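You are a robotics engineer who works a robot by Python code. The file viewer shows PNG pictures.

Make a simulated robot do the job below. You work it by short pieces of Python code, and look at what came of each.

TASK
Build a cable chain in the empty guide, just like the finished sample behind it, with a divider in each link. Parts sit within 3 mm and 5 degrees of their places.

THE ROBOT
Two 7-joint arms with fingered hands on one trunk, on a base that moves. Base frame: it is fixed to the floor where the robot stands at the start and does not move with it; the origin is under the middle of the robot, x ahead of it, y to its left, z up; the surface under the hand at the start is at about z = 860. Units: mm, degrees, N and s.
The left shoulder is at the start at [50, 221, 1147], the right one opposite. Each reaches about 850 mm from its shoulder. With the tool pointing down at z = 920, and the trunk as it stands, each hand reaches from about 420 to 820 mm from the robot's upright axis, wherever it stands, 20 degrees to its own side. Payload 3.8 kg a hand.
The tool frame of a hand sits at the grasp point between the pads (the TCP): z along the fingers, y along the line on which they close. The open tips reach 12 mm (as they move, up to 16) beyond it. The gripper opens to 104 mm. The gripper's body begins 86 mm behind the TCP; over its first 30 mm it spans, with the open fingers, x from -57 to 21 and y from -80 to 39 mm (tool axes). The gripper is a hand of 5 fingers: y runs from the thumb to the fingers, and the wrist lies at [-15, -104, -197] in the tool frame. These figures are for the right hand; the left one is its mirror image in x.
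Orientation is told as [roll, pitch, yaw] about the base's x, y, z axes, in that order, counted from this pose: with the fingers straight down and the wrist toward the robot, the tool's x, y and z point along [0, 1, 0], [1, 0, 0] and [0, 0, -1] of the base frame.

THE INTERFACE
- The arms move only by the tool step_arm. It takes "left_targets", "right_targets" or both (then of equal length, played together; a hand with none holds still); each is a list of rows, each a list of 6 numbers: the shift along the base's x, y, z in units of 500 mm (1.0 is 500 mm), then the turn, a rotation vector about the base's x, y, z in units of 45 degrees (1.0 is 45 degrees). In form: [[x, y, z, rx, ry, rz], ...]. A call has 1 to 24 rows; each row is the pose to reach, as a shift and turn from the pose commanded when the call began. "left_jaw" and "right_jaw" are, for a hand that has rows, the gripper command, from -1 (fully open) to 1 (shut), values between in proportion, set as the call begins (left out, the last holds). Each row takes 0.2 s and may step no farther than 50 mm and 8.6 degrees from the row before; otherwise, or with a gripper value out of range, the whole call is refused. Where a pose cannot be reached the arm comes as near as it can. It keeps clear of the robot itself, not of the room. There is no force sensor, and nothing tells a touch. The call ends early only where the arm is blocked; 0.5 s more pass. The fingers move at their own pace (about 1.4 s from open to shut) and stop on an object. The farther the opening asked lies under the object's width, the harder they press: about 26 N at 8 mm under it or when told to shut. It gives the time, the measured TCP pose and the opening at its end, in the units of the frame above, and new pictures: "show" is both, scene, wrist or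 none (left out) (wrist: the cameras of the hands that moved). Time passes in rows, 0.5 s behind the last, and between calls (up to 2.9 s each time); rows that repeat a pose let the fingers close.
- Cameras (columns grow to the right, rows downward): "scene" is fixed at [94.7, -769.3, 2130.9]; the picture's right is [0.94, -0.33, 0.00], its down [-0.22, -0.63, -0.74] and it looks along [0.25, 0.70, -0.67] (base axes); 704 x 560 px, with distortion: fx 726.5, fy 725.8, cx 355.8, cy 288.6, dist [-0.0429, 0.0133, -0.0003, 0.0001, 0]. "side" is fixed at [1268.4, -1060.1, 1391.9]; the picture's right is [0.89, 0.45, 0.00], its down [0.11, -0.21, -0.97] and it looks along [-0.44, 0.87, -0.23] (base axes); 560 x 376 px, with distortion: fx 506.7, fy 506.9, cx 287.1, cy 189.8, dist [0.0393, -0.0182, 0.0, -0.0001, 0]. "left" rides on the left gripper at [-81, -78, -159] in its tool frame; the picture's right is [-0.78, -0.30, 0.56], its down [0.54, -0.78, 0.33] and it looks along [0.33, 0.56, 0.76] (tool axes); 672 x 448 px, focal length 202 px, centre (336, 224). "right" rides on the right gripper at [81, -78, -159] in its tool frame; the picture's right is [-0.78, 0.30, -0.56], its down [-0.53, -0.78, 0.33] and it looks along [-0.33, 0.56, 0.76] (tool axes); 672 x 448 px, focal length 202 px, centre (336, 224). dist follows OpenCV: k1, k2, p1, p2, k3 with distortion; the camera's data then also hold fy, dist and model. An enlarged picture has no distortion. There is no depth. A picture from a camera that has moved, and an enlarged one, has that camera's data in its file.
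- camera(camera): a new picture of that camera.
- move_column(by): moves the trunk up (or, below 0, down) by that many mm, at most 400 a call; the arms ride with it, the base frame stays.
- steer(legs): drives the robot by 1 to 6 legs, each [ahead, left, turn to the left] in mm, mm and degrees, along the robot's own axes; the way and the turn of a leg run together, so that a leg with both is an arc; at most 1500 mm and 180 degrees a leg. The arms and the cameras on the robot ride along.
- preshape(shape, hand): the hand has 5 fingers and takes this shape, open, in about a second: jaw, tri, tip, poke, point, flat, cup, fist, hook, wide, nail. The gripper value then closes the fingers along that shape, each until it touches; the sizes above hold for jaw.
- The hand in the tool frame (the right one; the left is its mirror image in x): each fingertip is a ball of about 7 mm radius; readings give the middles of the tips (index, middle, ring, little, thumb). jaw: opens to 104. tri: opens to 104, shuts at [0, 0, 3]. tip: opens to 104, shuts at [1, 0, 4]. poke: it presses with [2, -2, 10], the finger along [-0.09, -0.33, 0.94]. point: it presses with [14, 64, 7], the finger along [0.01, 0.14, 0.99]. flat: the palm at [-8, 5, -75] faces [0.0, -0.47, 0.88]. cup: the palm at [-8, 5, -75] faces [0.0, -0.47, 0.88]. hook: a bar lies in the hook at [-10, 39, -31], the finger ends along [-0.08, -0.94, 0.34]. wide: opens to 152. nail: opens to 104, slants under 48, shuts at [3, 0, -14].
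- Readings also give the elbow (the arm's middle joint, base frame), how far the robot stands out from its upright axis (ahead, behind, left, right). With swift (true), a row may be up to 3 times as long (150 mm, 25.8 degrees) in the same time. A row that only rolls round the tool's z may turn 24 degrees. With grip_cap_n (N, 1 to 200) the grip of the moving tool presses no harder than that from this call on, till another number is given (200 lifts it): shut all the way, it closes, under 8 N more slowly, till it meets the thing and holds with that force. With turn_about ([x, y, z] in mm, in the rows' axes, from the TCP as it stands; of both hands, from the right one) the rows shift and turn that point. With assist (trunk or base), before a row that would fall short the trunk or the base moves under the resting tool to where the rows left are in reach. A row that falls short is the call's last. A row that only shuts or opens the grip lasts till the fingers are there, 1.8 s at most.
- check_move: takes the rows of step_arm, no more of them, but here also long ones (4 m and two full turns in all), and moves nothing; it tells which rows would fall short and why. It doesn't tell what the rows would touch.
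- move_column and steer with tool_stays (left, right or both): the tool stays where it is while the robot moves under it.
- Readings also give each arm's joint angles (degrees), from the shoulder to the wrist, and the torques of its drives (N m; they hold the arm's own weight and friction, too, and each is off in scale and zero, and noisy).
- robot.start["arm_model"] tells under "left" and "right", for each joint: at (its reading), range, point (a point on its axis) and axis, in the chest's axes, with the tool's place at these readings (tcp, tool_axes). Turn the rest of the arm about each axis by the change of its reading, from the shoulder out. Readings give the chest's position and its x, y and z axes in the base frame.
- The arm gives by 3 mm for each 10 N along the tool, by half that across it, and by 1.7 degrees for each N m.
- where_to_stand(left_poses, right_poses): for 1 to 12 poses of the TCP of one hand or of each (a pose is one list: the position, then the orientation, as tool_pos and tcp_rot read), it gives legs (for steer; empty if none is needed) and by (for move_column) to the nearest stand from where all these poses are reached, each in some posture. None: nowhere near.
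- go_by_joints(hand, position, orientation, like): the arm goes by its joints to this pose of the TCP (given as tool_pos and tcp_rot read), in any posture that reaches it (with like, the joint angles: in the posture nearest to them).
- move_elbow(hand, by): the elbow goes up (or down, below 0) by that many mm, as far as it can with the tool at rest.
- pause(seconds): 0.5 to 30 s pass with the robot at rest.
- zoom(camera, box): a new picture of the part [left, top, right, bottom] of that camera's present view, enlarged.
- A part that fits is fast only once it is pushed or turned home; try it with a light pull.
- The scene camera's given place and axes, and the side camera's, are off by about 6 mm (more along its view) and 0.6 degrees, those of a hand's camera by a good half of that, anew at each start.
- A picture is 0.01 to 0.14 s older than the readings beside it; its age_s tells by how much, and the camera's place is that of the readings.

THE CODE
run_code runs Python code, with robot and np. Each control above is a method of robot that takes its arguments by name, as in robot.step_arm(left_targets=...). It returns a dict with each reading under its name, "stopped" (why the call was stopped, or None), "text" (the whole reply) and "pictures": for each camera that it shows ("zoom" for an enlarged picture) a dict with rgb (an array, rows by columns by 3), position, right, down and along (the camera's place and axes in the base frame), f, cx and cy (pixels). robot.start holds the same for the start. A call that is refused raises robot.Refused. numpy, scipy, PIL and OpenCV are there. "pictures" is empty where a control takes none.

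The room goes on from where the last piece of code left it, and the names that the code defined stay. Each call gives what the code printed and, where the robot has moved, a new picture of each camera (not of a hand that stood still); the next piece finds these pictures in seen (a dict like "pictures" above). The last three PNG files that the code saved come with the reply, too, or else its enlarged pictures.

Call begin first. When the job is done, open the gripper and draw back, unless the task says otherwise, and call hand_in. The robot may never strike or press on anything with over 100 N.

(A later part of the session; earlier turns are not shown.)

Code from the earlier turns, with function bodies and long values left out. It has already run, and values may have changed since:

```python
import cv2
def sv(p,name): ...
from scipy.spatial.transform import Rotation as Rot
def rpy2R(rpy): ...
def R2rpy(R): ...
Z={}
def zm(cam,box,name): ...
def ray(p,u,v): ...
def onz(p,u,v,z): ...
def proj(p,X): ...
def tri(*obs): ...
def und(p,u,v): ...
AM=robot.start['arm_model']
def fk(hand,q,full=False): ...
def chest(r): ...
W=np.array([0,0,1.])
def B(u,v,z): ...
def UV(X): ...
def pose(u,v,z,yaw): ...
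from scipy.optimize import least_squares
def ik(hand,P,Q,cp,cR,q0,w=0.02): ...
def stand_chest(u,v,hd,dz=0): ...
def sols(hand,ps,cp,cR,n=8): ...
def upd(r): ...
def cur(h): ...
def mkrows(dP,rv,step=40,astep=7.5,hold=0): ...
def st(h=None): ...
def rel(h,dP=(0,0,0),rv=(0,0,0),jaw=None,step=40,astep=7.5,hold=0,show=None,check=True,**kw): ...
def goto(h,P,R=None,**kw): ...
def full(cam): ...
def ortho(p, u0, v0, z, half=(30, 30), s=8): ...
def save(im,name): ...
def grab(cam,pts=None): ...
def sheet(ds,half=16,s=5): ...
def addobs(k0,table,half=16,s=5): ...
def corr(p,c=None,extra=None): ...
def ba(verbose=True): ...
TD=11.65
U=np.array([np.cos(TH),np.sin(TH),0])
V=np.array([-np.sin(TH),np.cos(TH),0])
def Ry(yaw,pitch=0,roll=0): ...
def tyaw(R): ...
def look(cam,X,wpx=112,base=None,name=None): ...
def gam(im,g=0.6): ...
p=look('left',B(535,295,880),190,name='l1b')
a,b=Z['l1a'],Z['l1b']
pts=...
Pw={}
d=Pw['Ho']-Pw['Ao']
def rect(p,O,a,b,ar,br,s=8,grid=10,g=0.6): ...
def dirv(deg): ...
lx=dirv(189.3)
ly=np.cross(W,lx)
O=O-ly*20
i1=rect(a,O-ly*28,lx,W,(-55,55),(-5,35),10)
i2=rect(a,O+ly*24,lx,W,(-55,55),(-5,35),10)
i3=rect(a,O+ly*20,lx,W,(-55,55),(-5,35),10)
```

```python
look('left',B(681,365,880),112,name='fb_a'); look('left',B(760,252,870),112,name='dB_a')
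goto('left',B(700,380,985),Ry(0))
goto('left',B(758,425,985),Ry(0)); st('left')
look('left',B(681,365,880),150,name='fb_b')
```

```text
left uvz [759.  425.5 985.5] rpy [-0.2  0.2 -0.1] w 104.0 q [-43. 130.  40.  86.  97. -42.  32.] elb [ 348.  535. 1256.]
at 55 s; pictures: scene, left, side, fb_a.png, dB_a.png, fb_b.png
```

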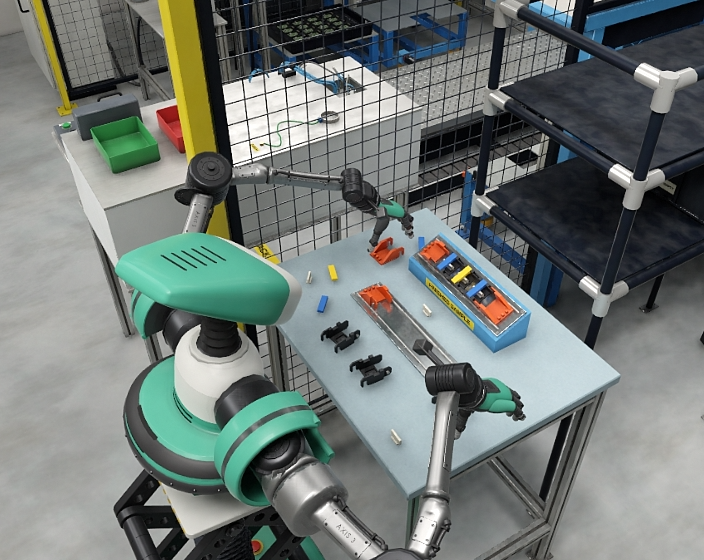

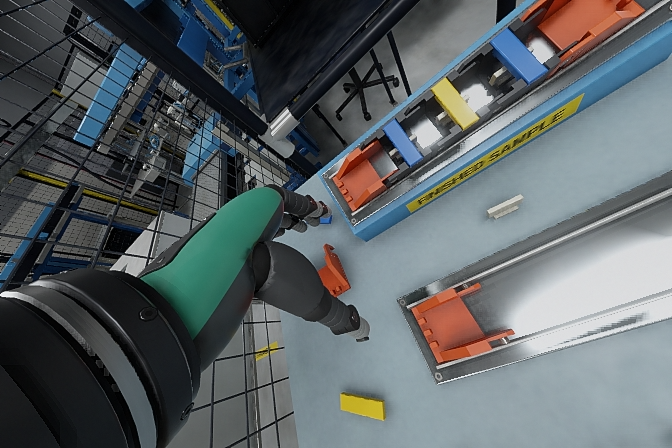

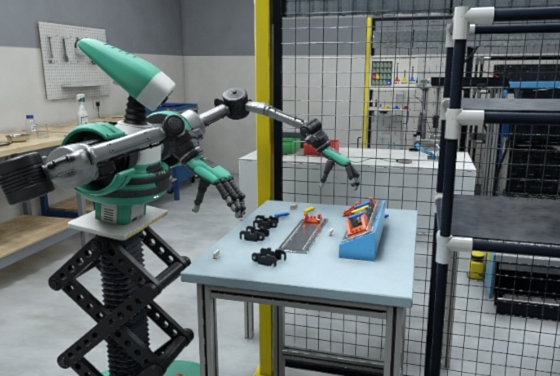

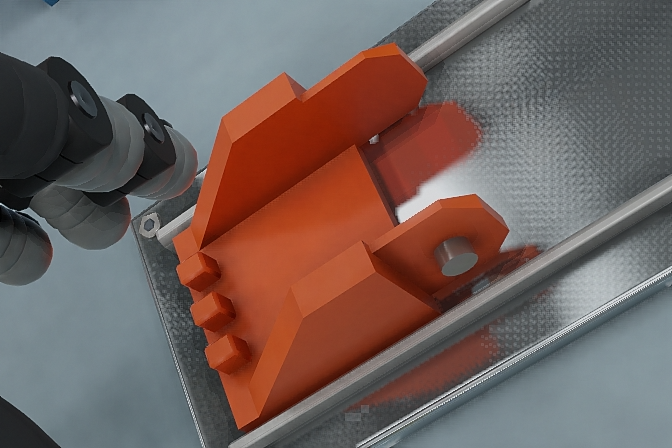

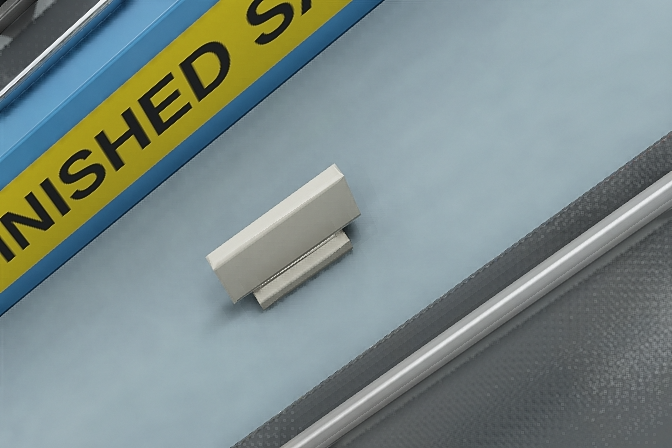

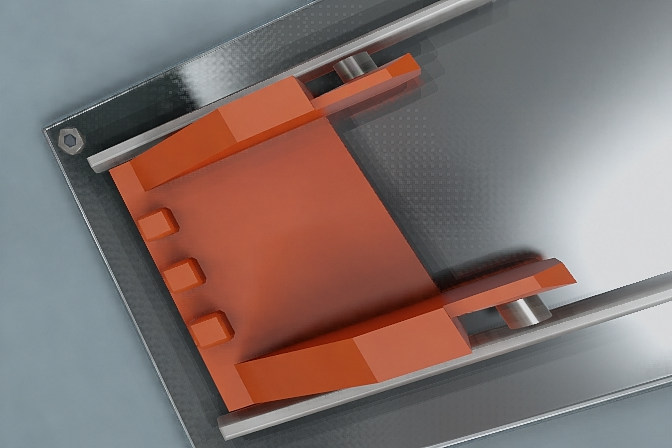

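```python
a,b=Z['fb_a'],Z['fb_b']
for k,(p1,p2) in dict(c1=((362,241),(443,305)),c2=((373,270),(470,351)),c3=((287,72),(294,76)),pin=((460,263),(533,321))).items():
    X,e=tri((a,*p1),(b,*p2)); print(k,UV(X),e)
UC=681.5
save(rect(b,B(UC,0,882),-V,U,(-425,-320),(-45,45),10,5,1),'a')
i1=rect(a,B(UC-28,0,0),-V,W,(-425,-320),(860,905),10,5,1)
i2=rect(a,B(UC+20,0,0),-V,W,(-425,-320),(860,905),10,5,1)
save(np.vstack([i1,i2]),'b')
p=look('left',B(760,252,870),112,name='dB_b')
```

```text
c1 [662.1 354.9 898.1] [0.41, 0.41]
c2 [654.3 355.2 899.2] [0.25, 0.25]
c3 [709.6 354.7 898.4] [0.02, 0.02]
pin [653.9 342.6 883.3] [0.27, 0.27]
at 55 s; pictures: a.png, b.png, dB_b.png
```

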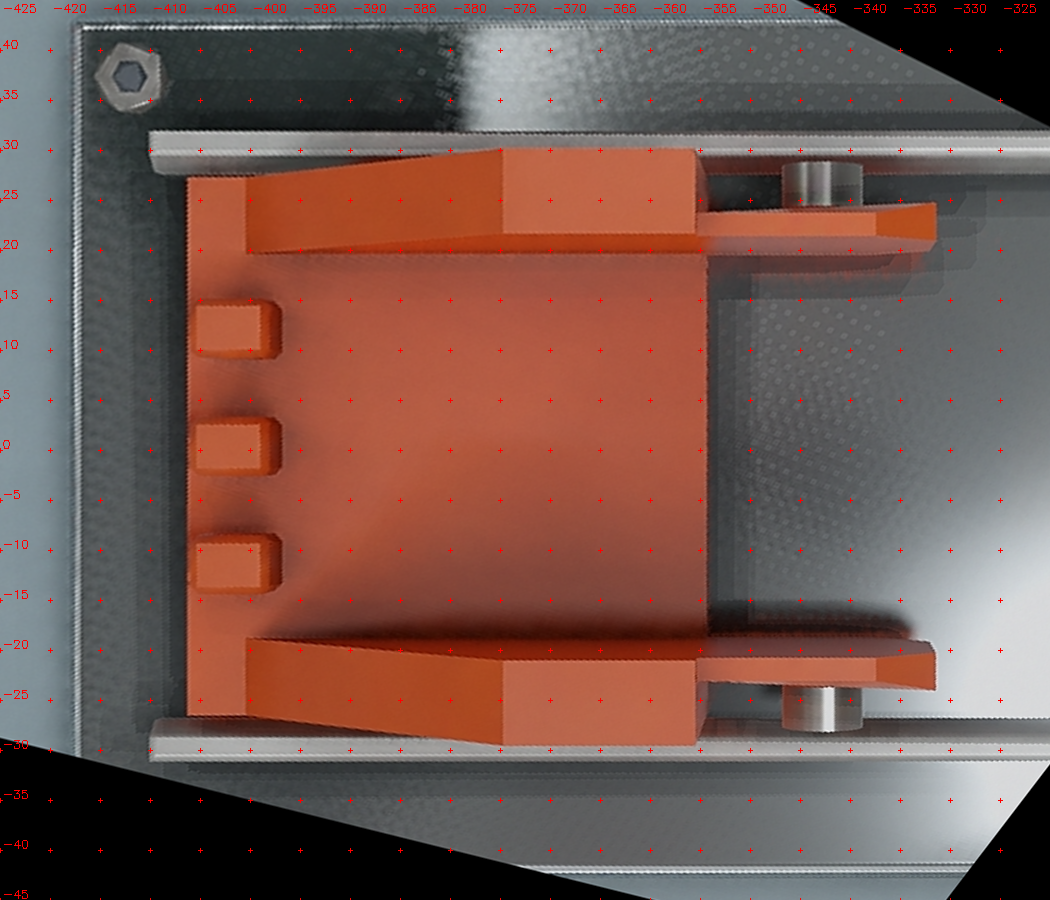

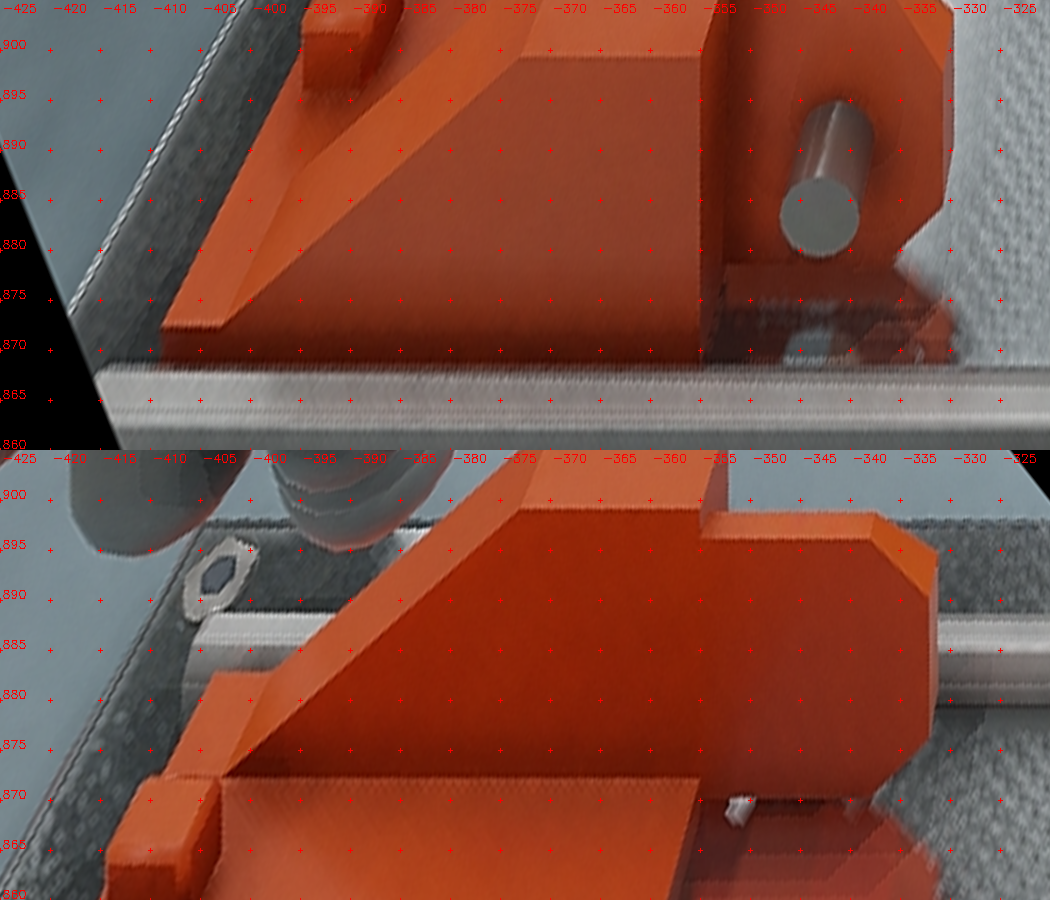

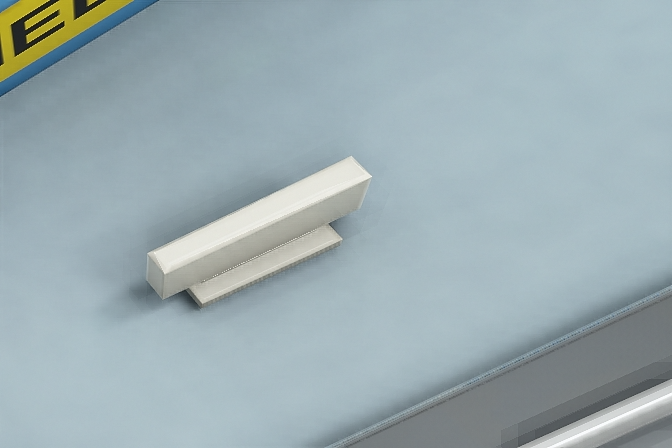

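```python
a,b=Z['dB_a'],Z['dB_b']
for k,(p1,p2) in dict(t1=((334,163),(352,155)),t2=((344,176),(373,177)),t3=((206,258),(147,252)),t4=((215,271),(165,273)),b1=((361,214),(359,210)),b2=((234,304),(162,300)),f1=((350,238),(343,239)),f2=((261,305),(201,304))).items():
    X,e=tri((a,*p1),(b,*p2)); print(k,UV(X),e)
goto('left',B(760,520,1000),Ry(0)); st('left')
look('left',B(800,495,880),112,name='eb_a')
look('left',B(640,505,868),112,name='y_a')
look('left',B(905,480,868),112,name='b2_a')
```

```text
t1 [766.9 246.  879.7] [0.16, 0.16]
t2 [761.8 246.3 879.5] [0.11, 0.11]
t3 [769.4 279.7 878.7] [0.2, 0.2]
t4 [764.5 279.8 878.3] [0.18, 0.18]
b1 [761.8 246.4 866.1] [0.13, 0.13]
b2 [764.  280.2 865.8] [0.07, 0.07]
f1 [758.7 251.3 865.1] [0.09, 0.09]
f2 [760.6 275.3 863.4] [0.11, 0.11]
left uvz [ 760.1  521.5 1000.5] rpy [-0.1 -0.2 -0.1] w 104.0 q [-45. 123.  43.  76. 105. -45.  12.] elb [ 329.  558. 1238.]
at 56 s; pictures: scene, left, side, eb_a.png, y_a.png, b2_a.png
```

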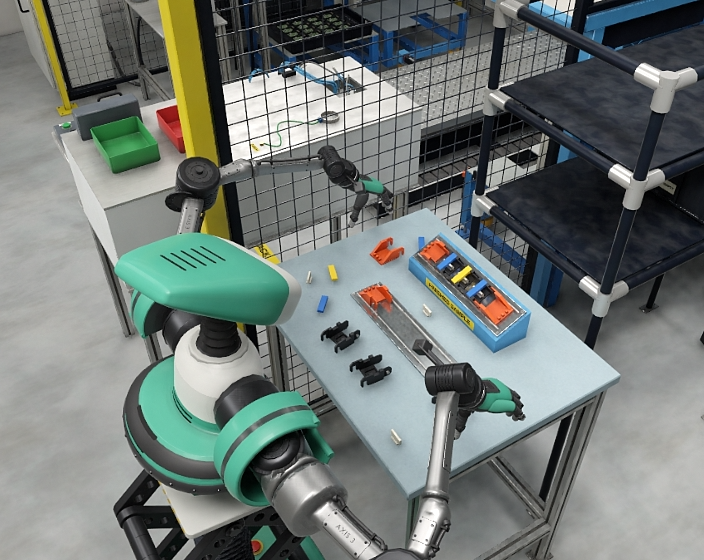

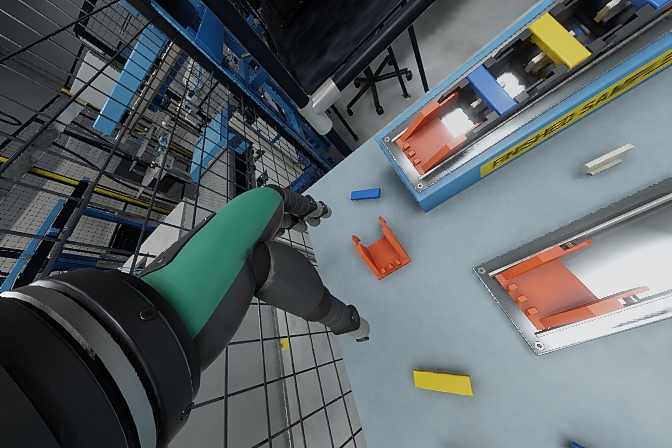

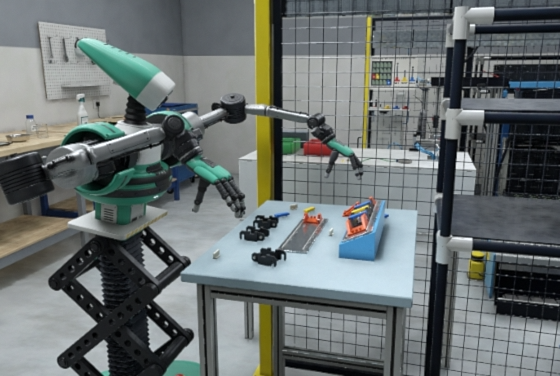

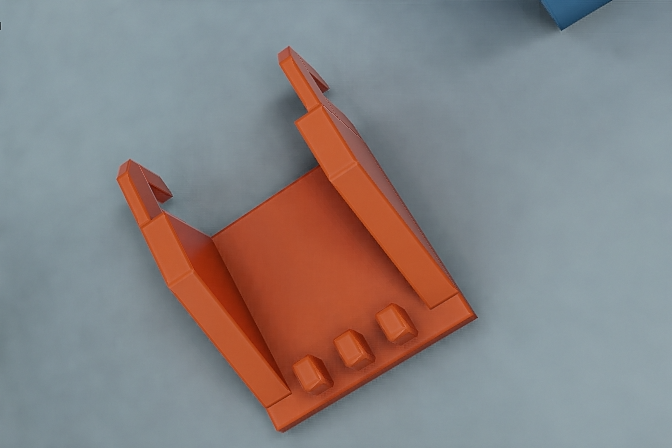

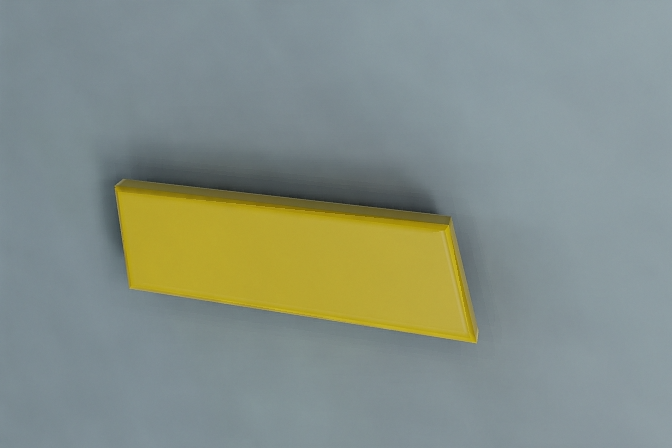

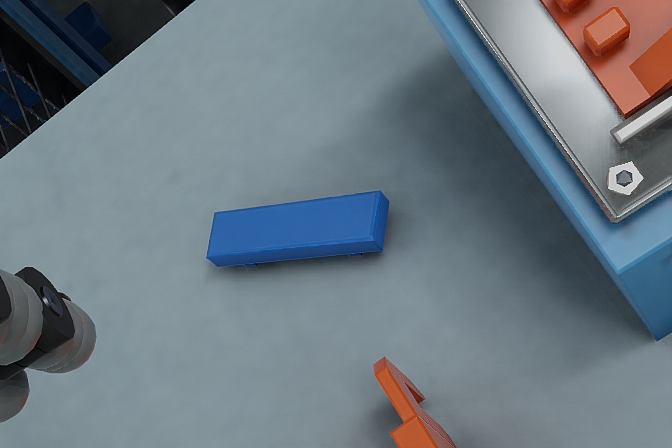

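```python
goto('left',B(600,480,1050),Ry(0)); goto('left',B(500,450,1080),Ry(-10)); st('left')
def jaw(h,j,n=8,**kw):
    return upd(robot.step_arm(**{h+'_targets':[[0]*6]*n,h+'_jaw':j},**kw))
for shp in ['tri','tip','nail']:
    r=upd(robot.preshape(shape=shp,hand='right')); print(shp,r['right_gripper_width'],r['right_fingertips'])
    for j in [-0.5,-0.1,0.4,0.7,0.9]:
        r=jaw('right',j,4); print(j,r['right_gripper_width'],r['right_fingertips'])
    p=look('right',cur('right')[0],200,name='sh_'+shp)
    jaw('right',-1,4)
```

```text
left uvz [ 499.   453.6 1083.4] rpy [ 0.1  0.3 -9.8] w 104.0 q [ -8.  72.  52. 132.  86. -93.  19.] elb [ 173.  609. 1078.]
tri 102.2 [[8.1, 58.7, 3.1], [-8.8, 59.4, 4.0], [-24.9, -6.9, -53.1], [-37.3, -8.3, -56.5], [0.6, -59.0, 2.2]]
-0.5 79.4 [[8.9, 46.1, 3.6], [-9.0, 45.1, 3.8], [-24.5, -6.7, -54.9], [-35.8, -7.7, -62.0], [-0.1, -46.4, 2.4]]
-0.1 57.6 [[8.5, 35.9, 3.9], [-7.3, 36.3, 3.9], [-24.5, -6.7, -54.9], [-36.9, -8.6, -62.4], [-0.9, -36.0, 2.6]]
0.4 31.1 [[8.6, 22.9, 4.3], [-9.8, 22.0, 4.4], [-24.5, -6.7, -54.9], [-36.0, -7.3, -61.4], [-0.4, -22.8, 3.6]]
0.7 14.5 [[7.9, 15.2, 4.3], [-9.3, 15.1, 3.8], [-24.5, -6.7, -54.9], [-36.6, -8.5, -62.0], [-0.6, -14.9, 3.5]]
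0.9 4.3 [[7.8, 10.0, 4.5], [-8.9, 9.6, 3.9], [-24.5, -6.7, -54.9], [-35.7, -7.9, -62.1], [-0.4, -10.3, 2.8]]
tip 90.4 [[0.4, 57.8, 2.0], [-9.3, -3.4, -42.5], [-24.5, -6.7, -54.9], [-35.7, -7.9, -62.1], [0.9, -59.0, 1.1]]
-0.5 76.7 [[-0.4, 45.9, 3.8], [-9.0, -4.2, -46.5], [-24.5, -6.7, -54.9], [-35.7, -7.9, -62.1], [0.2, -46.4, 3.1]]
-0.1 56.8 [[0.3, 35.4, 4.1], [-9.0, -4.2, -46.5], [-24.5, -6.7, -54.9], [-36.7, -8.1, -60.9], [-0.2, -35.7, 3.1]]
0.4 30.7 [[0.0, 22.2, 3.6], [-9.0, -4.2, -46.5], [-24.5, -6.7, -54.9], [-36.2, -8.3, -61.5], [-0.3, -23.5, 3.1]]
0.7 14.9 [[-0.5, 15.1, 3.8], [-9.3, -3.2, -47.6], [-24.5, -6.7, -54.9], [-37.4, -8.2, -61.1], [-0.2, -15.9, 2.8]]
0.9 5.8 [[1.2, 9.5, 3.8], [-8.9, -4.7, -47.3], [-24.5, -6.7, -54.9], [-36.0, -8.1, -61.9], [0.4, -9.8, 2.6]]
nail 93.3 [[0.5, 57.5, 1.8], [-8.9, -4.7, -47.3], [-24.5, -6.7, -54.9], [-37.2, -8.2, -61.2], [-0.1, -59.2, 2.4]]
-0.5 77.1 [[0.7, 46.1, 3.6], [-8.9, -4.7, -47.3], [-24.5, -6.7, -54.9], [-36.6, -8.0, -61.9], [0.2, -47.0, 3.0]]
-0.1 57.0 [[-0.2, 36.2, -8.0], [-8.9, -4.7, -47.3], [-24.5, -6.7, -54.9], [-36.6, -8.0, -61.9], [-0.2, -36.1, -8.8]]
0.4 31.2 [[1.8, 23.1, -13.3], [-8.9, -4.7, -47.3], [-24.5, -6.7, -54.9], [-36.1, -7.7, -61.7], [1.7, -24.4, -14.6]]
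0.7 15.7 [[2.8, 15.2, -12.4], [-8.9, -4.7, -47.3], [-24.5, -6.7, -54.9], [-36.1, -8.1, -61.5], [1.9, -16.0, -14.8]]
0.9 5.6 [[3.4, 10.1, -14.1], [-8.9, -4.7, -47.3], [-24.5, -6.7, -54.9], [-36.6, -7.6, -62.0], [2.3, -9.4, -15.0]]
at 99 s; pictures: scene, right, left, side, sh_tri.png, sh_tip.png, sh_nail.png
```

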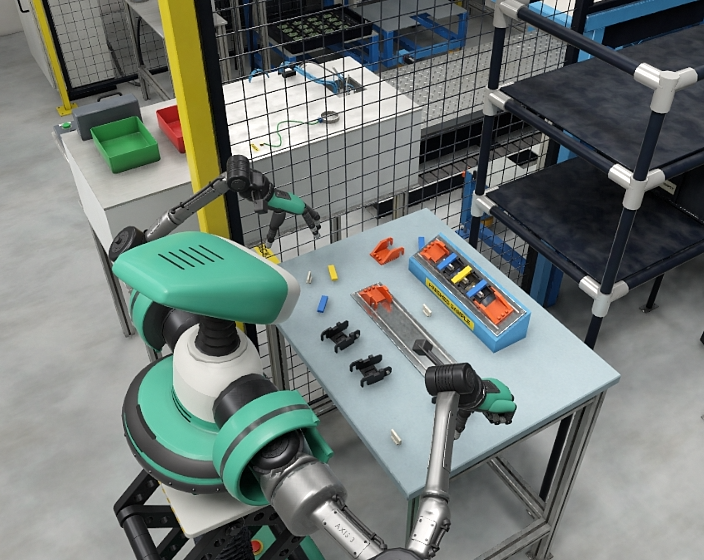

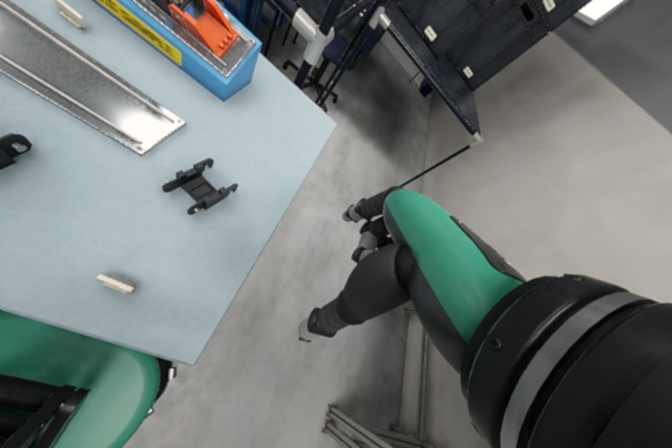

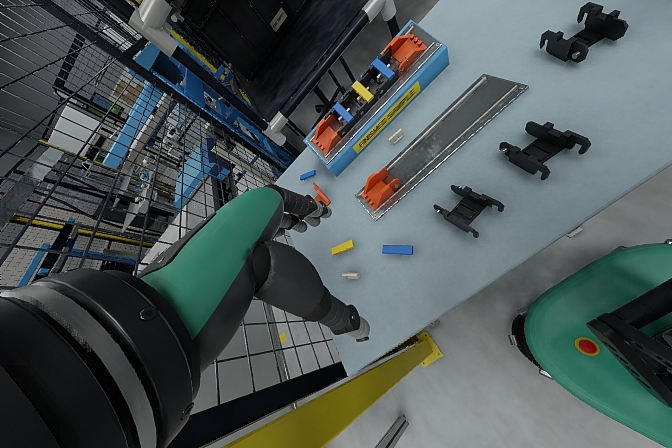

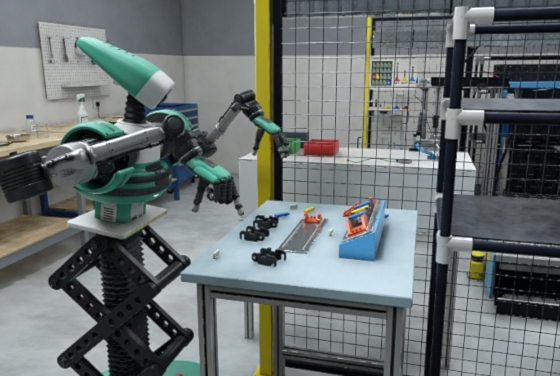

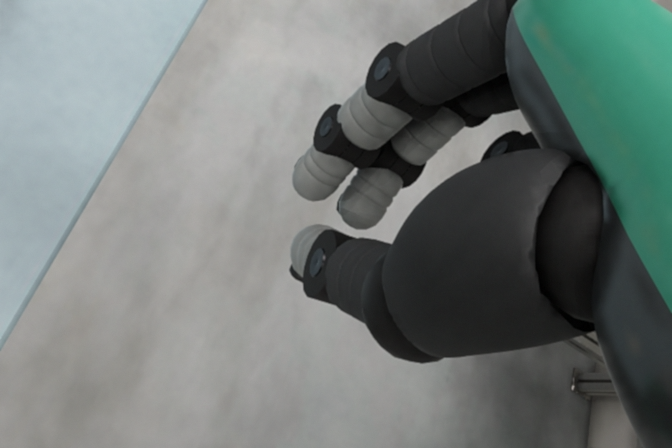

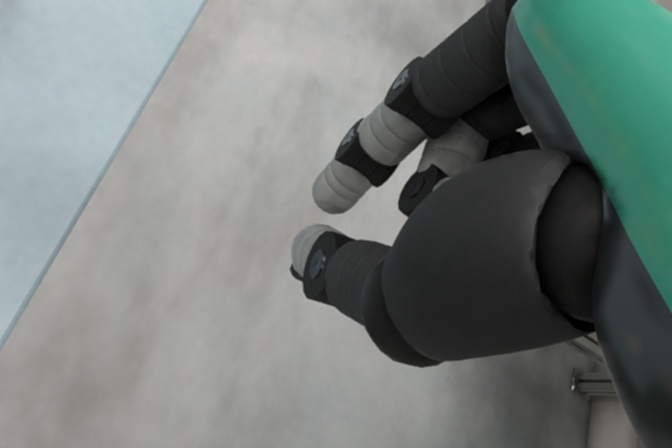

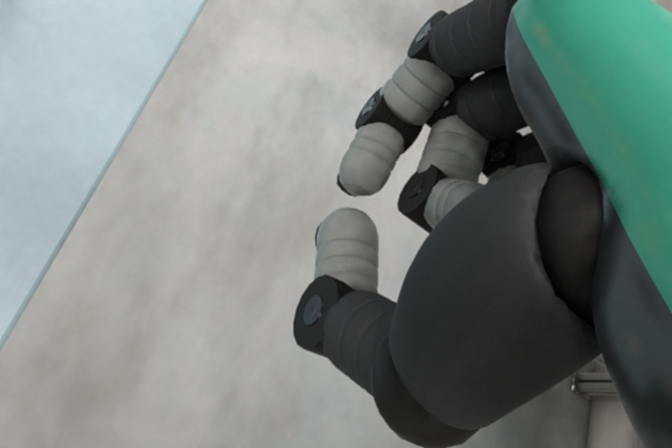

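```python
from scipy.ndimage import map_coordinates,gaussian_filter
class Model:
    def __init__(s): s.faces=[]; s.edges=[]
    def prism(s,poly,y0,y1,edges=True,long=True):
        A=np.array([[x,y0,z] for x,z in poly],float); Bq=np.array([[x,y1,z] for x,z in poly],float); n=len(poly)
        s.faces+=[A,Bq]
        for i in range(n):
            j=(i+1)%n; s.faces.append(np.array([A[i],A[j],Bq[j],Bq[i]]))
            if edges:
                s.edges+=[(A[i],A[j]),(Bq[i],Bq[j])]
                if long: s.edges.append((A[i],Bq[i]))
    def box(s,x0,x1,y0,y1,z0,z1,**k): s.prism([(x0,z0),(x1,z0),(x1,z1),(x0,z1)],y0,y1,**k)
    def done(s,ds=1.0):
        P=[];D=[]
        for a,b in s.edges:
            L=np.linalg.norm(b-a); n=max(1,int(round(L/ds)))
            for t in (np.arange(n)+.5)/n:
                if L>3 and (t*L<0.7 or (1-t)*L<0.7): continue
                P.append(a+(b-a)*t); D.append((b-a)/L)
        s.P=np.array(P); s.D=np.array(D); return s
def inpoly(q,poly):
    ins=np.zeros(len(q),bool); n=len(poly)
    for i in range(n):
        a=poly[i];b=poly[(i+1)%n]
        if a[1]==b[1]: continue
        ins^=((a[1]>q[:,1])!=(b[1]>q[:,1]))&(q[:,0]<(b[0]-a[0])*(q[:,1]-a[1])/(b[1]-a[1])+a[0])
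    return ins
def visible(M,P,c):
    vis=np.ones(len(P),bool); d=c-P; L=np.linalg.norm(d,axis=1); d=d/L[:,None]
    for F in M.faces:
        n=np.zeros(3)
        for i in range(len(F)): n+=np.cross(F[i],F[(i+1)%len(F)])
        n/=np.linalg.norm(n)+1e-12
        den=d@n; den[np.abs(den)<1e-9]=1e-9
        t=((F[0]-P)@n)/den; m=(t>0.15)&(t<L)&vis
        if not m.any(): continue
        ax=[i for i in range(3) if i!=np.argmax(np.abs(n))]
        q=(P[m]+d[m]*t[m,None])[:,ax]; idx=np.where(m)[0]
        vis[idx[inpoly(q,F[:,ax])]]=False
    return vis
HH=30.6
HOOK=[(18,1.2),(23.8,1.2),(25.7,4),(25.7,19.6),(34.3,19.6),(34.3,4),(36.2,2),(38,2),(40.8,6),(40.8,24.5),(34.1,HH),(18,HH)]
TONG=[(-18,1.3),(-35,1.3),(-41,7),(-41,21.5),(-35,27.3),(-18,27.3)]
def addpins(M,sg):
    M.prism(TONG,sg*20,sg*23.3)
    c=[(-30+4*np.cos(a),15.3+4*np.sin(a)) for a in np.linspace(0,2*np.pi,13)[:-1]]
    M.prism(c,sg*23.6,sg*27.8,long=False)
LINK=Model(); FIX=Model(); END=Model()
for sg in (1,-1):
    LINK.prism([(-18,0),(18,0),(18,HH),(9.5,HH),(8.3,HH-1.5),(8.3,22.5),(-8.3,22.5),(-8.3,HH-1.5),(-9.5,HH),(-18,HH)],sg*20,sg*28)
    LINK.prism(HOOK,sg*24.2,sg*28); addpins(LINK,sg)
    FIX.prism([(-18,0),(36,0),(36,4),(30,4),(0,HH),(-18,HH)],sg*20,sg*28); addpins(FIX,sg)
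    END.prism([(18,0),(-36,0),(-36,4),(-30,4),(0,HH),(18,HH)],sg*20,sg*28); END.prism(HOOK,sg*24.2,sg*28)
LINK.box(-18,18,-20,20,0,2.6); FIX.box(-18,36,-20,20,0,4); END.box(-36,18,-20,20,0,4)
LINK.box(-14.4,14.4,-8.4,8.4,2.6,6)
DIV=Model(); DIV.box(-17,17,-2.5,2.5,3,16.6); DIV.box(-12,12,-6,6,0,3)
BAR=Model(); BAR.box(-8,8,-28,28,0,6)
for M in (LINK,FIX,END,BAR): M.done()
DIV.done(.6)
def Rz(deg): return Rot.from_euler('z',deg+TD,degrees=True).as_matrix()
def mkT(u,v,z,yaw): return (B(u,v,z),Rz(yaw))
def showT(T):
    e=Rot.from_matrix(Rz(0).T@T[1]).as_euler('xyz',degrees=True)
    return 'uvz %s roll %.1f pitch %.1f yaw %.1f'%(np.array2string(UV(T[0]),precision=2),*e)
def fit(M,T,pics,dof=(0,1,5),rng_=(3,2,1,.6),g=.6,prior=None,verbose=True,mask=None):
    t,R=np.array(T[0],float),np.array(T[1]); dof=list(dof)
    ims=[[gaussian_filter(gam(p['rgb'],g)[...,c].astype(float),1.0) for c in range(3)] for p in pics]
    Rt=Rz(0)
    def app(x,t,R):
        d=np.zeros(6); d[dof]=x
        return t+Rt@d[:3],Rot.from_rotvec(Rt@np.radians(d[3:])).as_matrix()@R
    for rg in rng_:
        data=[]
        for p,im in zip(pics,ims):
            c=R.T@(np.array(p['position'])-t); vis=visible(M,M.P,c)
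            if mask is not None: vis&=mask(M.P)
            P=M.P[vis];D=M.D[vis]; X=P@R.T+t
            q=proj(p,X); q2=proj(p,X+0.1*D@R.T); e=q2-q; ln=np.linalg.norm(e,axis=1)
            sc_=p['f']/((X-p['position'])@p['along']); e/=ln[:,None]+1e-9; nrm=np.stack([-e[:,1],e[:,0]],1)
            Hh,Wd=im[0].shape; ok=(q[:,0]>5)&(q[:,0]<Wd-5)&(q[:,1]>5)&(q[:,1]<Hh-5)&(ln>0.03*sc_)
            P,q,e,nrm,sc_=P[ok],q[ok],e[ok],nrm[ok],sc_[ok]
            if len(P)==0: continue
            r_=rg*sc_.mean(); ss=np.arange(-r_-1,r_+1.01,.5); G=0
            for ch in im:
                pr=0
                for k in (-2,0,2):
                    Q=q[:,None,:]+nrm[:,None,:]*ss[None,:,None]+k*e[:,None,:]-.5
                    pr=pr+map_coordinates(ch,[Q[...,1],Q[...,0]],order=1,mode='nearest')/3
                G=G+np.gradient(pr,.5,axis=1)**2
            G=np.sqrt(G/3); loc=np.zeros_like(G,bool); loc[:,1:-1]=(G[:,1:-1]>=G[:,:-2])&(G[:,1:-1]>G[:,2:])
            score=np.where(loc,np.minimum(G,8)**.7*np.exp(-.5*(ss/(r_*.7))**2),0); k=score.argmax(1); gm=G[np.arange(len(k)),k]
            ok=(score.max(1)>0)&(gm>1.2)
            data.append((p,P[ok],(q+nrm*ss[k][:,None])[ok],nrm[ok],sc_[ok],np.minimum(gm[ok]/5,1)))
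        def res(x):
            t2,R2=app(x,t,R)
            return np.concatenate([w*((proj(p,P@R2.T+t2)-q)*n).sum(1)/s for p,P,q,n,s,w in data])
        sol=least_squares(res,np.zeros(len(dof)),loss='cauchy',f_scale=max(.15,rg/5)); t,R=app(sol.x,t,R)
    rr_=res(np.zeros(len(dof)))
    if verbose: print(showT((t,R)),'n',len(rr_),'inl %.2f med %.2f'%((abs(rr_)<.25).mean(),np.median(abs(rr_))))
    return t,R
def overlay(p,items,g=.6):
    im=gam(p['rgb'],g).copy()
    for k,(M,(t,R)) in enumerate(items):
        c=R.T@(np.array(p['position'])-t); vis=visible(M,M.P,c)
        for q in proj(p,M.P[vis]@R.T+t):
            if abs(q).max()<5000: cv2.circle(im,(int(round((q[0]-.5)*4)),int(round((q[1]-.5)*4))),4,[(0,255,0),(255,0,255),(0,255,255),(255,255,0)][k%4],-1,cv2.LINE_AA,2)
    return im
ZT=862.5
L1=fit(LINK,mkT(534.7,296.3,ZT,189.3),[Z['l1a'],Z['l1b']],dof=(0,1,2,5))
FB=fit(FIX,mkT(681.8,372.8,868,90),[Z['fb_a'],Z['fb_b']],dof=(0,1,2,5))
save(np.vstack([np.hstack([overlay(Z[k],[(LINK,L1)]) for k in ('l1a','l1b')]),np.hstack([overlay(Z[k],[(FIX,FB)],1) for k in ('fb_a','fb_b')])]),'a')
```

```text
uvz [534.48 296.29 861.98] roll 0.0 pitch 0.0 yaw -170.4 n 1640 inl 0.87 med 0.09
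uvz [681.83 373.02 867.99] roll 0.0 pitch 0.0 yaw 90.0 n 1370 inl 0.77 med 0.12
at 99 s; pictures: a.png
```

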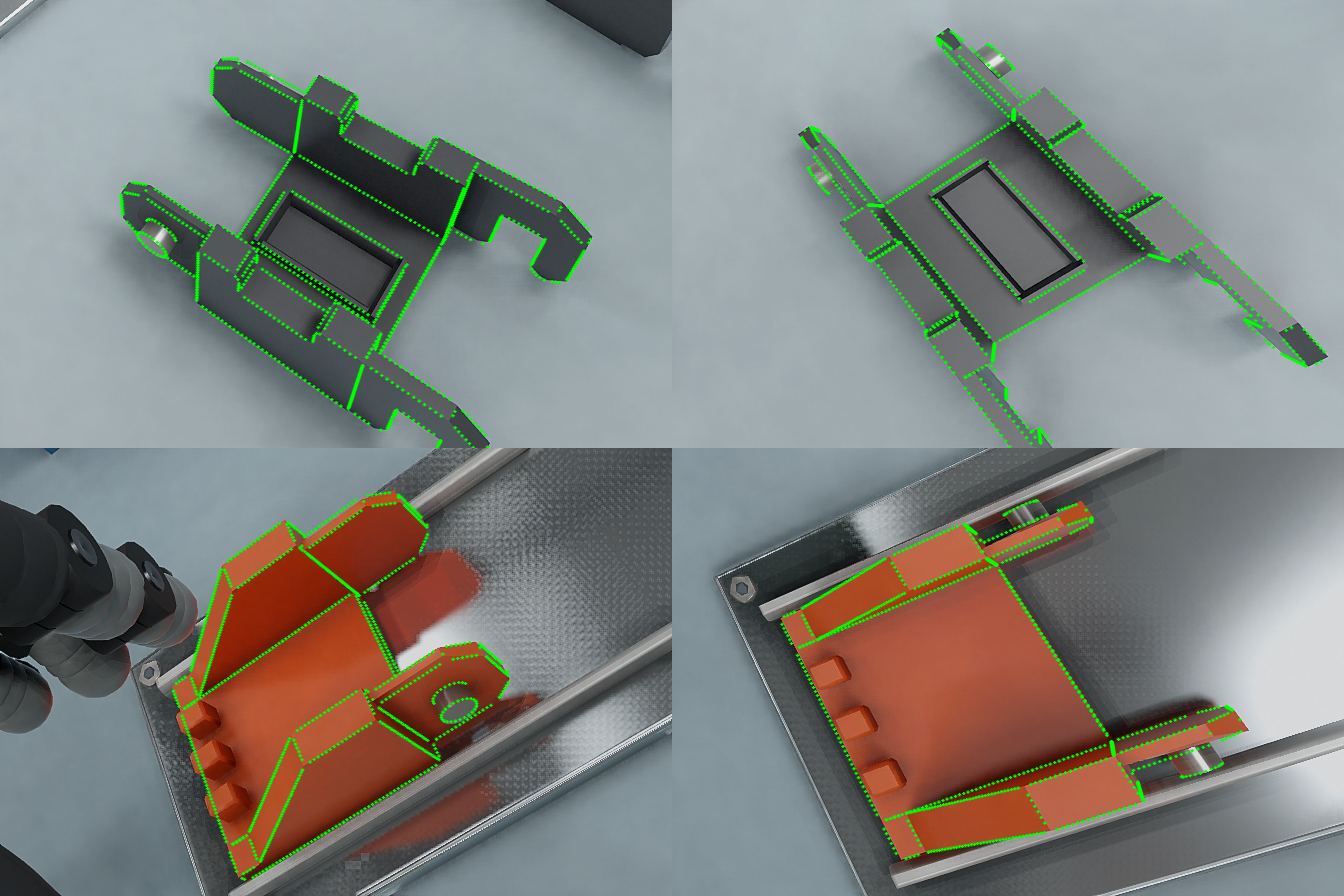

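```python
def pose(u,v,z,yaw): return list(B(u,v,z))+[0,0,yaw+TD]
def stand_chest(u,v,hd,dz=0):
    R_=Rz(hd); return B(u,v,0)+R_@np.array([11,0,1151.8+dz]),R_@Rot.from_euler('y',8.1,degrees=True).as_matrix()
def path(hand,q,poses,c,R,n=6):
    lo,hi=np.array(AM[hand]['range']).T; out=[]; q=np.array(q)
    for a,b in zip(poses[:-1],poses[1:]):
        for t in np.linspace(0,1,n):
            p=np.array(a)*(1-t)+np.array(b)*t; q,e=ik(hand,B(*p[:3]),Ry(p[3]),c,R,q)
            out.append((e,np.minimum(q-lo,hi-q).min(),q))
    return max(o[0] for o in out),min(o[1] for o in out),out[-1][2]
for stt in [(130,100,0),(130,170,0),(130,230,0)]:
    c,R=stand_chest(*stt); print(stt)
    for m,q in sols('right',pose(534,296,885,99.6),c,R,14):
        e,mm,q2=path('right',q,[(534,296,885,99.6),(534,296,960,99.6),(682,313,960,0),(682,313,888,0)],c,R)
        print('  ',q.round(),round(m),'->',round(e,1),round(mm),q2.round(),UV(R@fk('right',q,True)[2][3]+c).round())
```

```text
(130, 100, 0)
   [ 72.   3. -72.  83.  78. -69. -28.] 26 -> 0.0 4 [ 83. -18. -80.  53.  35. -80.  72.] [ 448. -107. 1027.]
   [ 66.   0. -64.  83.  71. -75. -29.] 23 -> 0.1 3 [ 78. -19. -74.  53.  27. -82.  69.] [ 434.  -95. 1001.]
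   [ 61.  -3. -59.  83.  65. -80. -31.] 20 -> 0.2 3 [ 78. -19. -74.  53.  27. -82.  69.] [420. -82. 982.]
   [  74.    3.  -73.   83. -100.   68.  153.] 19 -> 177.3 3 [  39.  -20.  -20.   74. -161.   62.  169.] [ 451. -109. 1032.]
   [ 42. -20. -36.  83.  37. -97. -46.] 3 -> 0.1 3 [ 78. -19. -74.  53.  27. -82.  69.] [350.  -5. 937.]
   [ 42. -20. -36.  83.  37. -97. -46.] 3 -> 0.1 3 [ 78. -19. -74.  53.  27. -82.  69.] [350.  -5. 937.]
(130, 170, 0)
   [ 79.  18. -80.  95.  89. -62. -28.] 41 -> 0.1 21 [ 90.  -2. -91.  74.  46. -79.  80.] [ 454. -113. 1059.]
   [ 61.  11. -60.  95.  72. -79. -31.] 34 -> 0.2 16 [ 70.  -6. -67.  74.  21. -89.  65.] [422. -83. 982.]
   [  59.   10.  -58.   95. -109.   81.  149.] 23 -> 160.3 3 [  35.  -19.  -13.   83. -161.   70.  169.] [418. -79. 976.]
   [  35.  -17.  -28.   95. -146.  107.  129.] 6 -> 160.3 3 [  35.  -19.  -13.   83. -161.   70.  169.] [326.  48. 912.]
(130, 230, 0)
   [ 56.  20. -54. 103.  75. -82. -34.] 33 -> 0.2 16 [ 66.   4. -63.  86.  20. -92.  62.] [403. -68. 972.]
   [ 54.  18. -51. 103.  72. -85. -35.] 30 -> 0.2 15 [ 63.   3. -60.  86.  17. -93.  59.] [397. -60. 961.]
   [  98.   29. -101.  103.  -72.   47.  145.] 27 -> 84.8 3 [ 135.  -15. -144.   86.   95.  -36.   98.] [ 450. -107. 1142.]
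   [ 119.   21. -123.  103.  -44.   32.  130.] 24 -> 84.8 3 [ 135.  -15. -144.   86.   95.  -36.   98.] [ 449.  -75. 1230.]
   [ 43.   7. -38. 103.  60. -97. -40.] 18 -> 0.2 10 [ 51.  -6. -45.  86.  -0. -94.  46.] [367. -10. 920.]
   [  39.    1.  -33.  103.   53. -103.  -44.] 12 -> 0.2 4 [ 46. -12. -39.  86.  -8. -94.  39.] [351.  18. 907.]
at 99 s; pictures: none, as the robot has not moved
```

```python
upd(robot.preshape(shape='tri',hand='right'))
r=upd(robot.steer(legs=[[0,70,0]])); print(r['robot x, y, heading'],UV(np.r_[r['robot x, y, heading'][:2],0])); st()
c,R=chest(r)
q,e=ik('right',B(560,60,1050),Ry(60),c,R,[79,30,-80,95,89,-62,-10]); print(q,e)
r=upd(robot.go_by_joints(hand='right',position=list(B(560,60,1050)),orientation=[0,0,60+TD],like=list(q))); st()
```

```text
[86.2, 197.6, 12.4] [124.3 176.1   0. ]
left uvz [ 499.2  525.6 1082.1] rpy [ -0.1   0.4 -10. ] w 104.0 q [ -8.  72.  52. 132.  86. -93.  19.] elb [ 171.  680. 1077.]
right uvz [ 559.3 -103.7 1050.7] rpy [0.1 0.1 0. ] w 97.5 q [ 110.   88.  -83.  134. -103.   78. -132.] elb [ 221. -340. 1164.]
[ 91.9  63.2 -65.9 121.8  98.  -70.3  -0.2] 0.003689930033637276
left uvz [ 498.6  523.1 1082.7] rpy [  0.    0.4 -10. ] w 104.0 q [ -8.  72.  52. 132.  86. -93.  19.] elb [ 169.  677. 1080.]
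right uvz [ 560.1   60.6 1049.8] rpy [ 0.1  0.1 60.1] w 97.6 q [ 89.  62. -63. 122.  96. -71.   0.] elb [ 342. -293. 1139.]
at 106 s; pictures: scene, right, left, side
```

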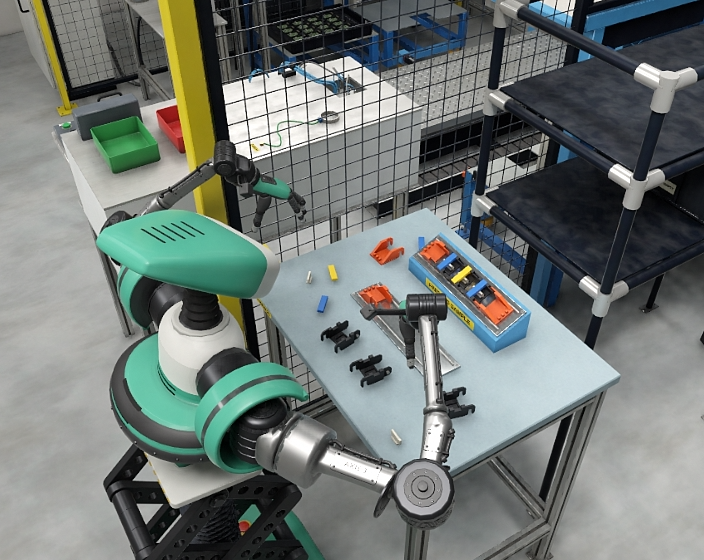

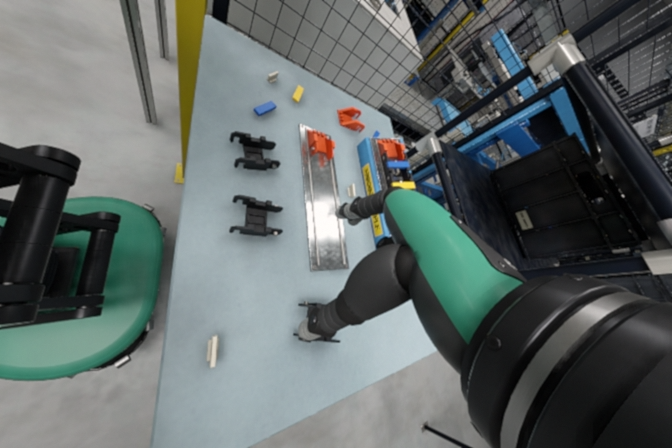

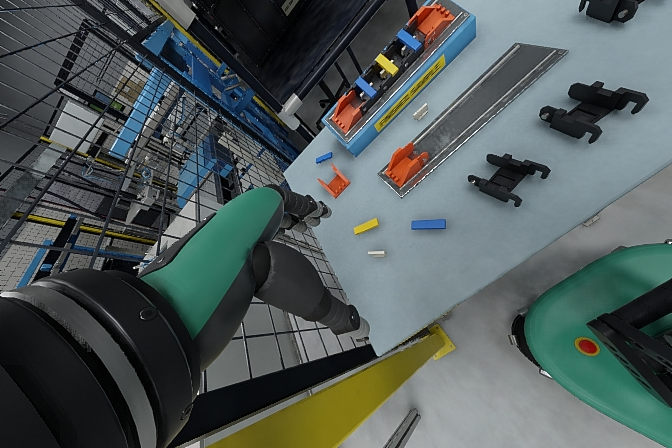

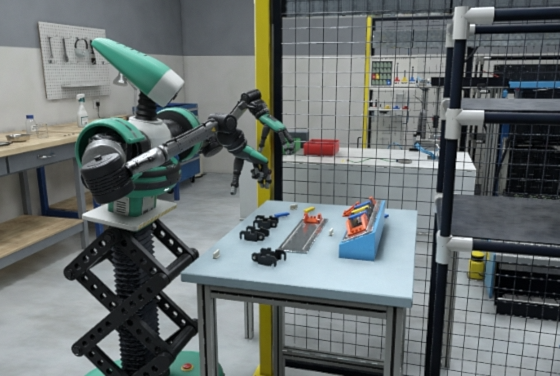

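```python
goto('right',B(532.5,296,990),Ry(99.6),jaw=-0.55)
goto('right',B(532.5,296,930),Ry(99.6)); st('right')
p=look('right',L1[0]+W*15,140,name='r1')
T=fit(LINK,L1,[p],dof=(0,1,5))
T2=fit(LINK,L1,[p],dof=(0,1,2,5))
save(overlay(p,[(LINK,T)]),'r1')
```

```text
right uvz [532.  296.3 930.2] rpy [-0.1 -0.1 99.4] w 79.8 q [ 82.  19. -77.  97.  91. -66. -26.] elb [ 457. -114. 1076.]
uvz [534.12 297.1  861.98] roll 0.0 pitch 0.0 yaw -170.2 n 1003 inl 0.93 med 0.10
uvz [534.17 297.18 861.8 ] roll 0.0 pitch 0.0 yaw -170.1 n 1000 inl 0.93 med 0.09
at 112 s; pictures: scene, right, side, r1.png
```

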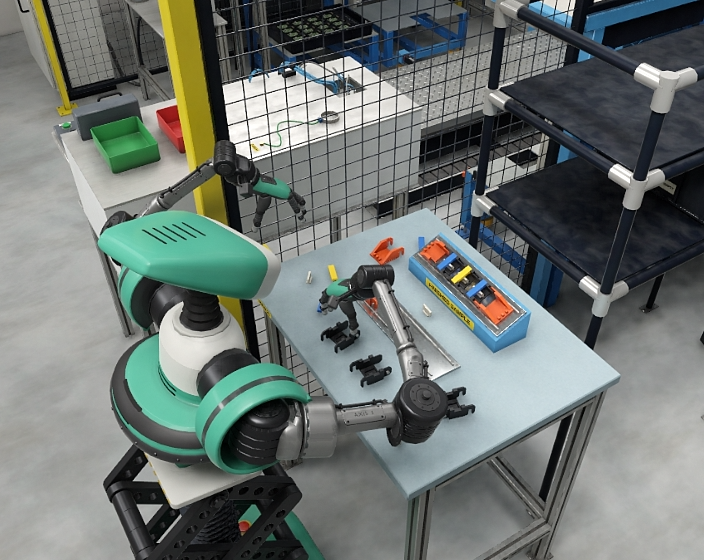

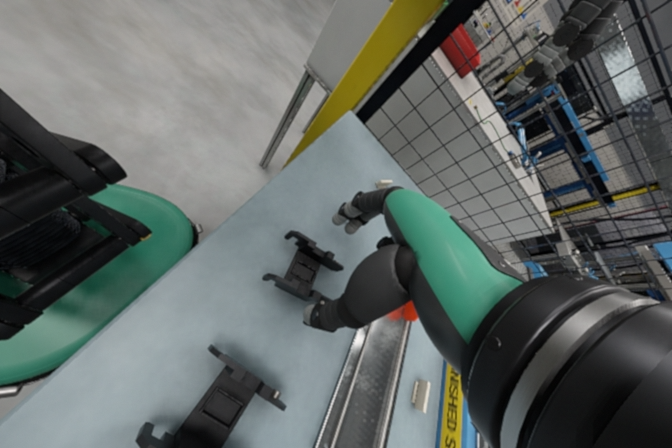

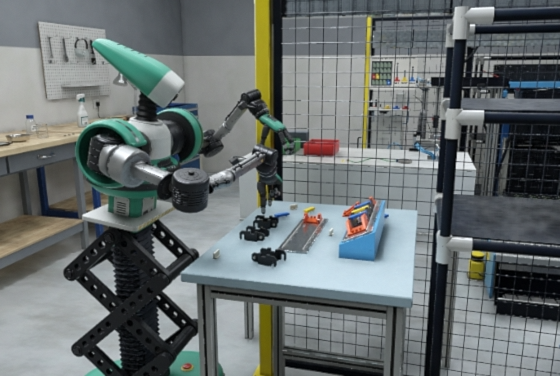

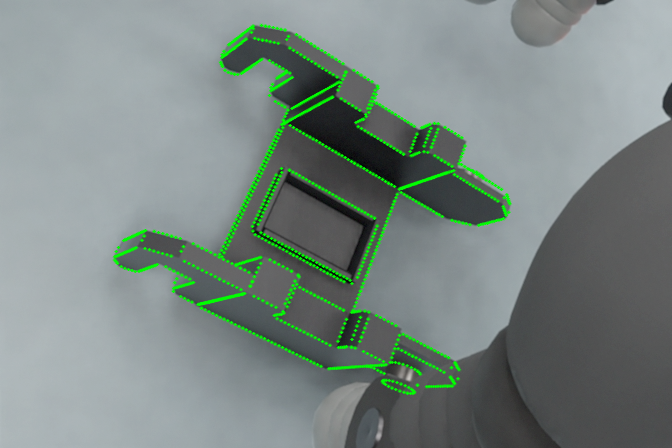

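```python
L1=T
tgt=L1[0]+L1[1]@np.array([1.5,0,19.5])
goto('right',tgt,Ry(99.7),step=12); st('right')
r=jaw('right',0.3,6,grip_cap_n=20); print(r['right_gripper_width'],r['right_fingertips'])
def inhand(h,T):
    P,R=cur(h); return R.T@(T[0]-P),R.T@T[1]
def fromhand(h,H):
    P,R=cur(h); return P+R@H[0],R@H[1]
ALL=(0,1,2,3,4,5)
p=look('right',L1[0]+W*15,140,name='r1')
T=fit(LINK,L1,[p],dof=ALL); H=inhand('right',T); print(H[0])
save(overlay(p,[(LINK,T)]),'r1')
```

```text
right uvz [534.5 295.2 883.5] rpy [-0.1 -0.1 99.9] w 79.8 q [ 78.  19. -80.  95.  89. -62. -29.] elb [ 453. -111. 1060.]
46.5 [[9.3, 31.5, 4.7], [-7.5, 31.4, 4.2], [-25.4, -7.7, -62.9], [-35.4, -7.8, -68.8], [0.2, -34.2, 2.9]]
uvz [537.03 297.52 857.8 ] roll 2.3 pitch 3.8 yaw -170.8 n 664 inl 0.66 med 0.16
[-2.8  1.  26.3]
at 115 s; pictures: scene, right, side, r1.png
```

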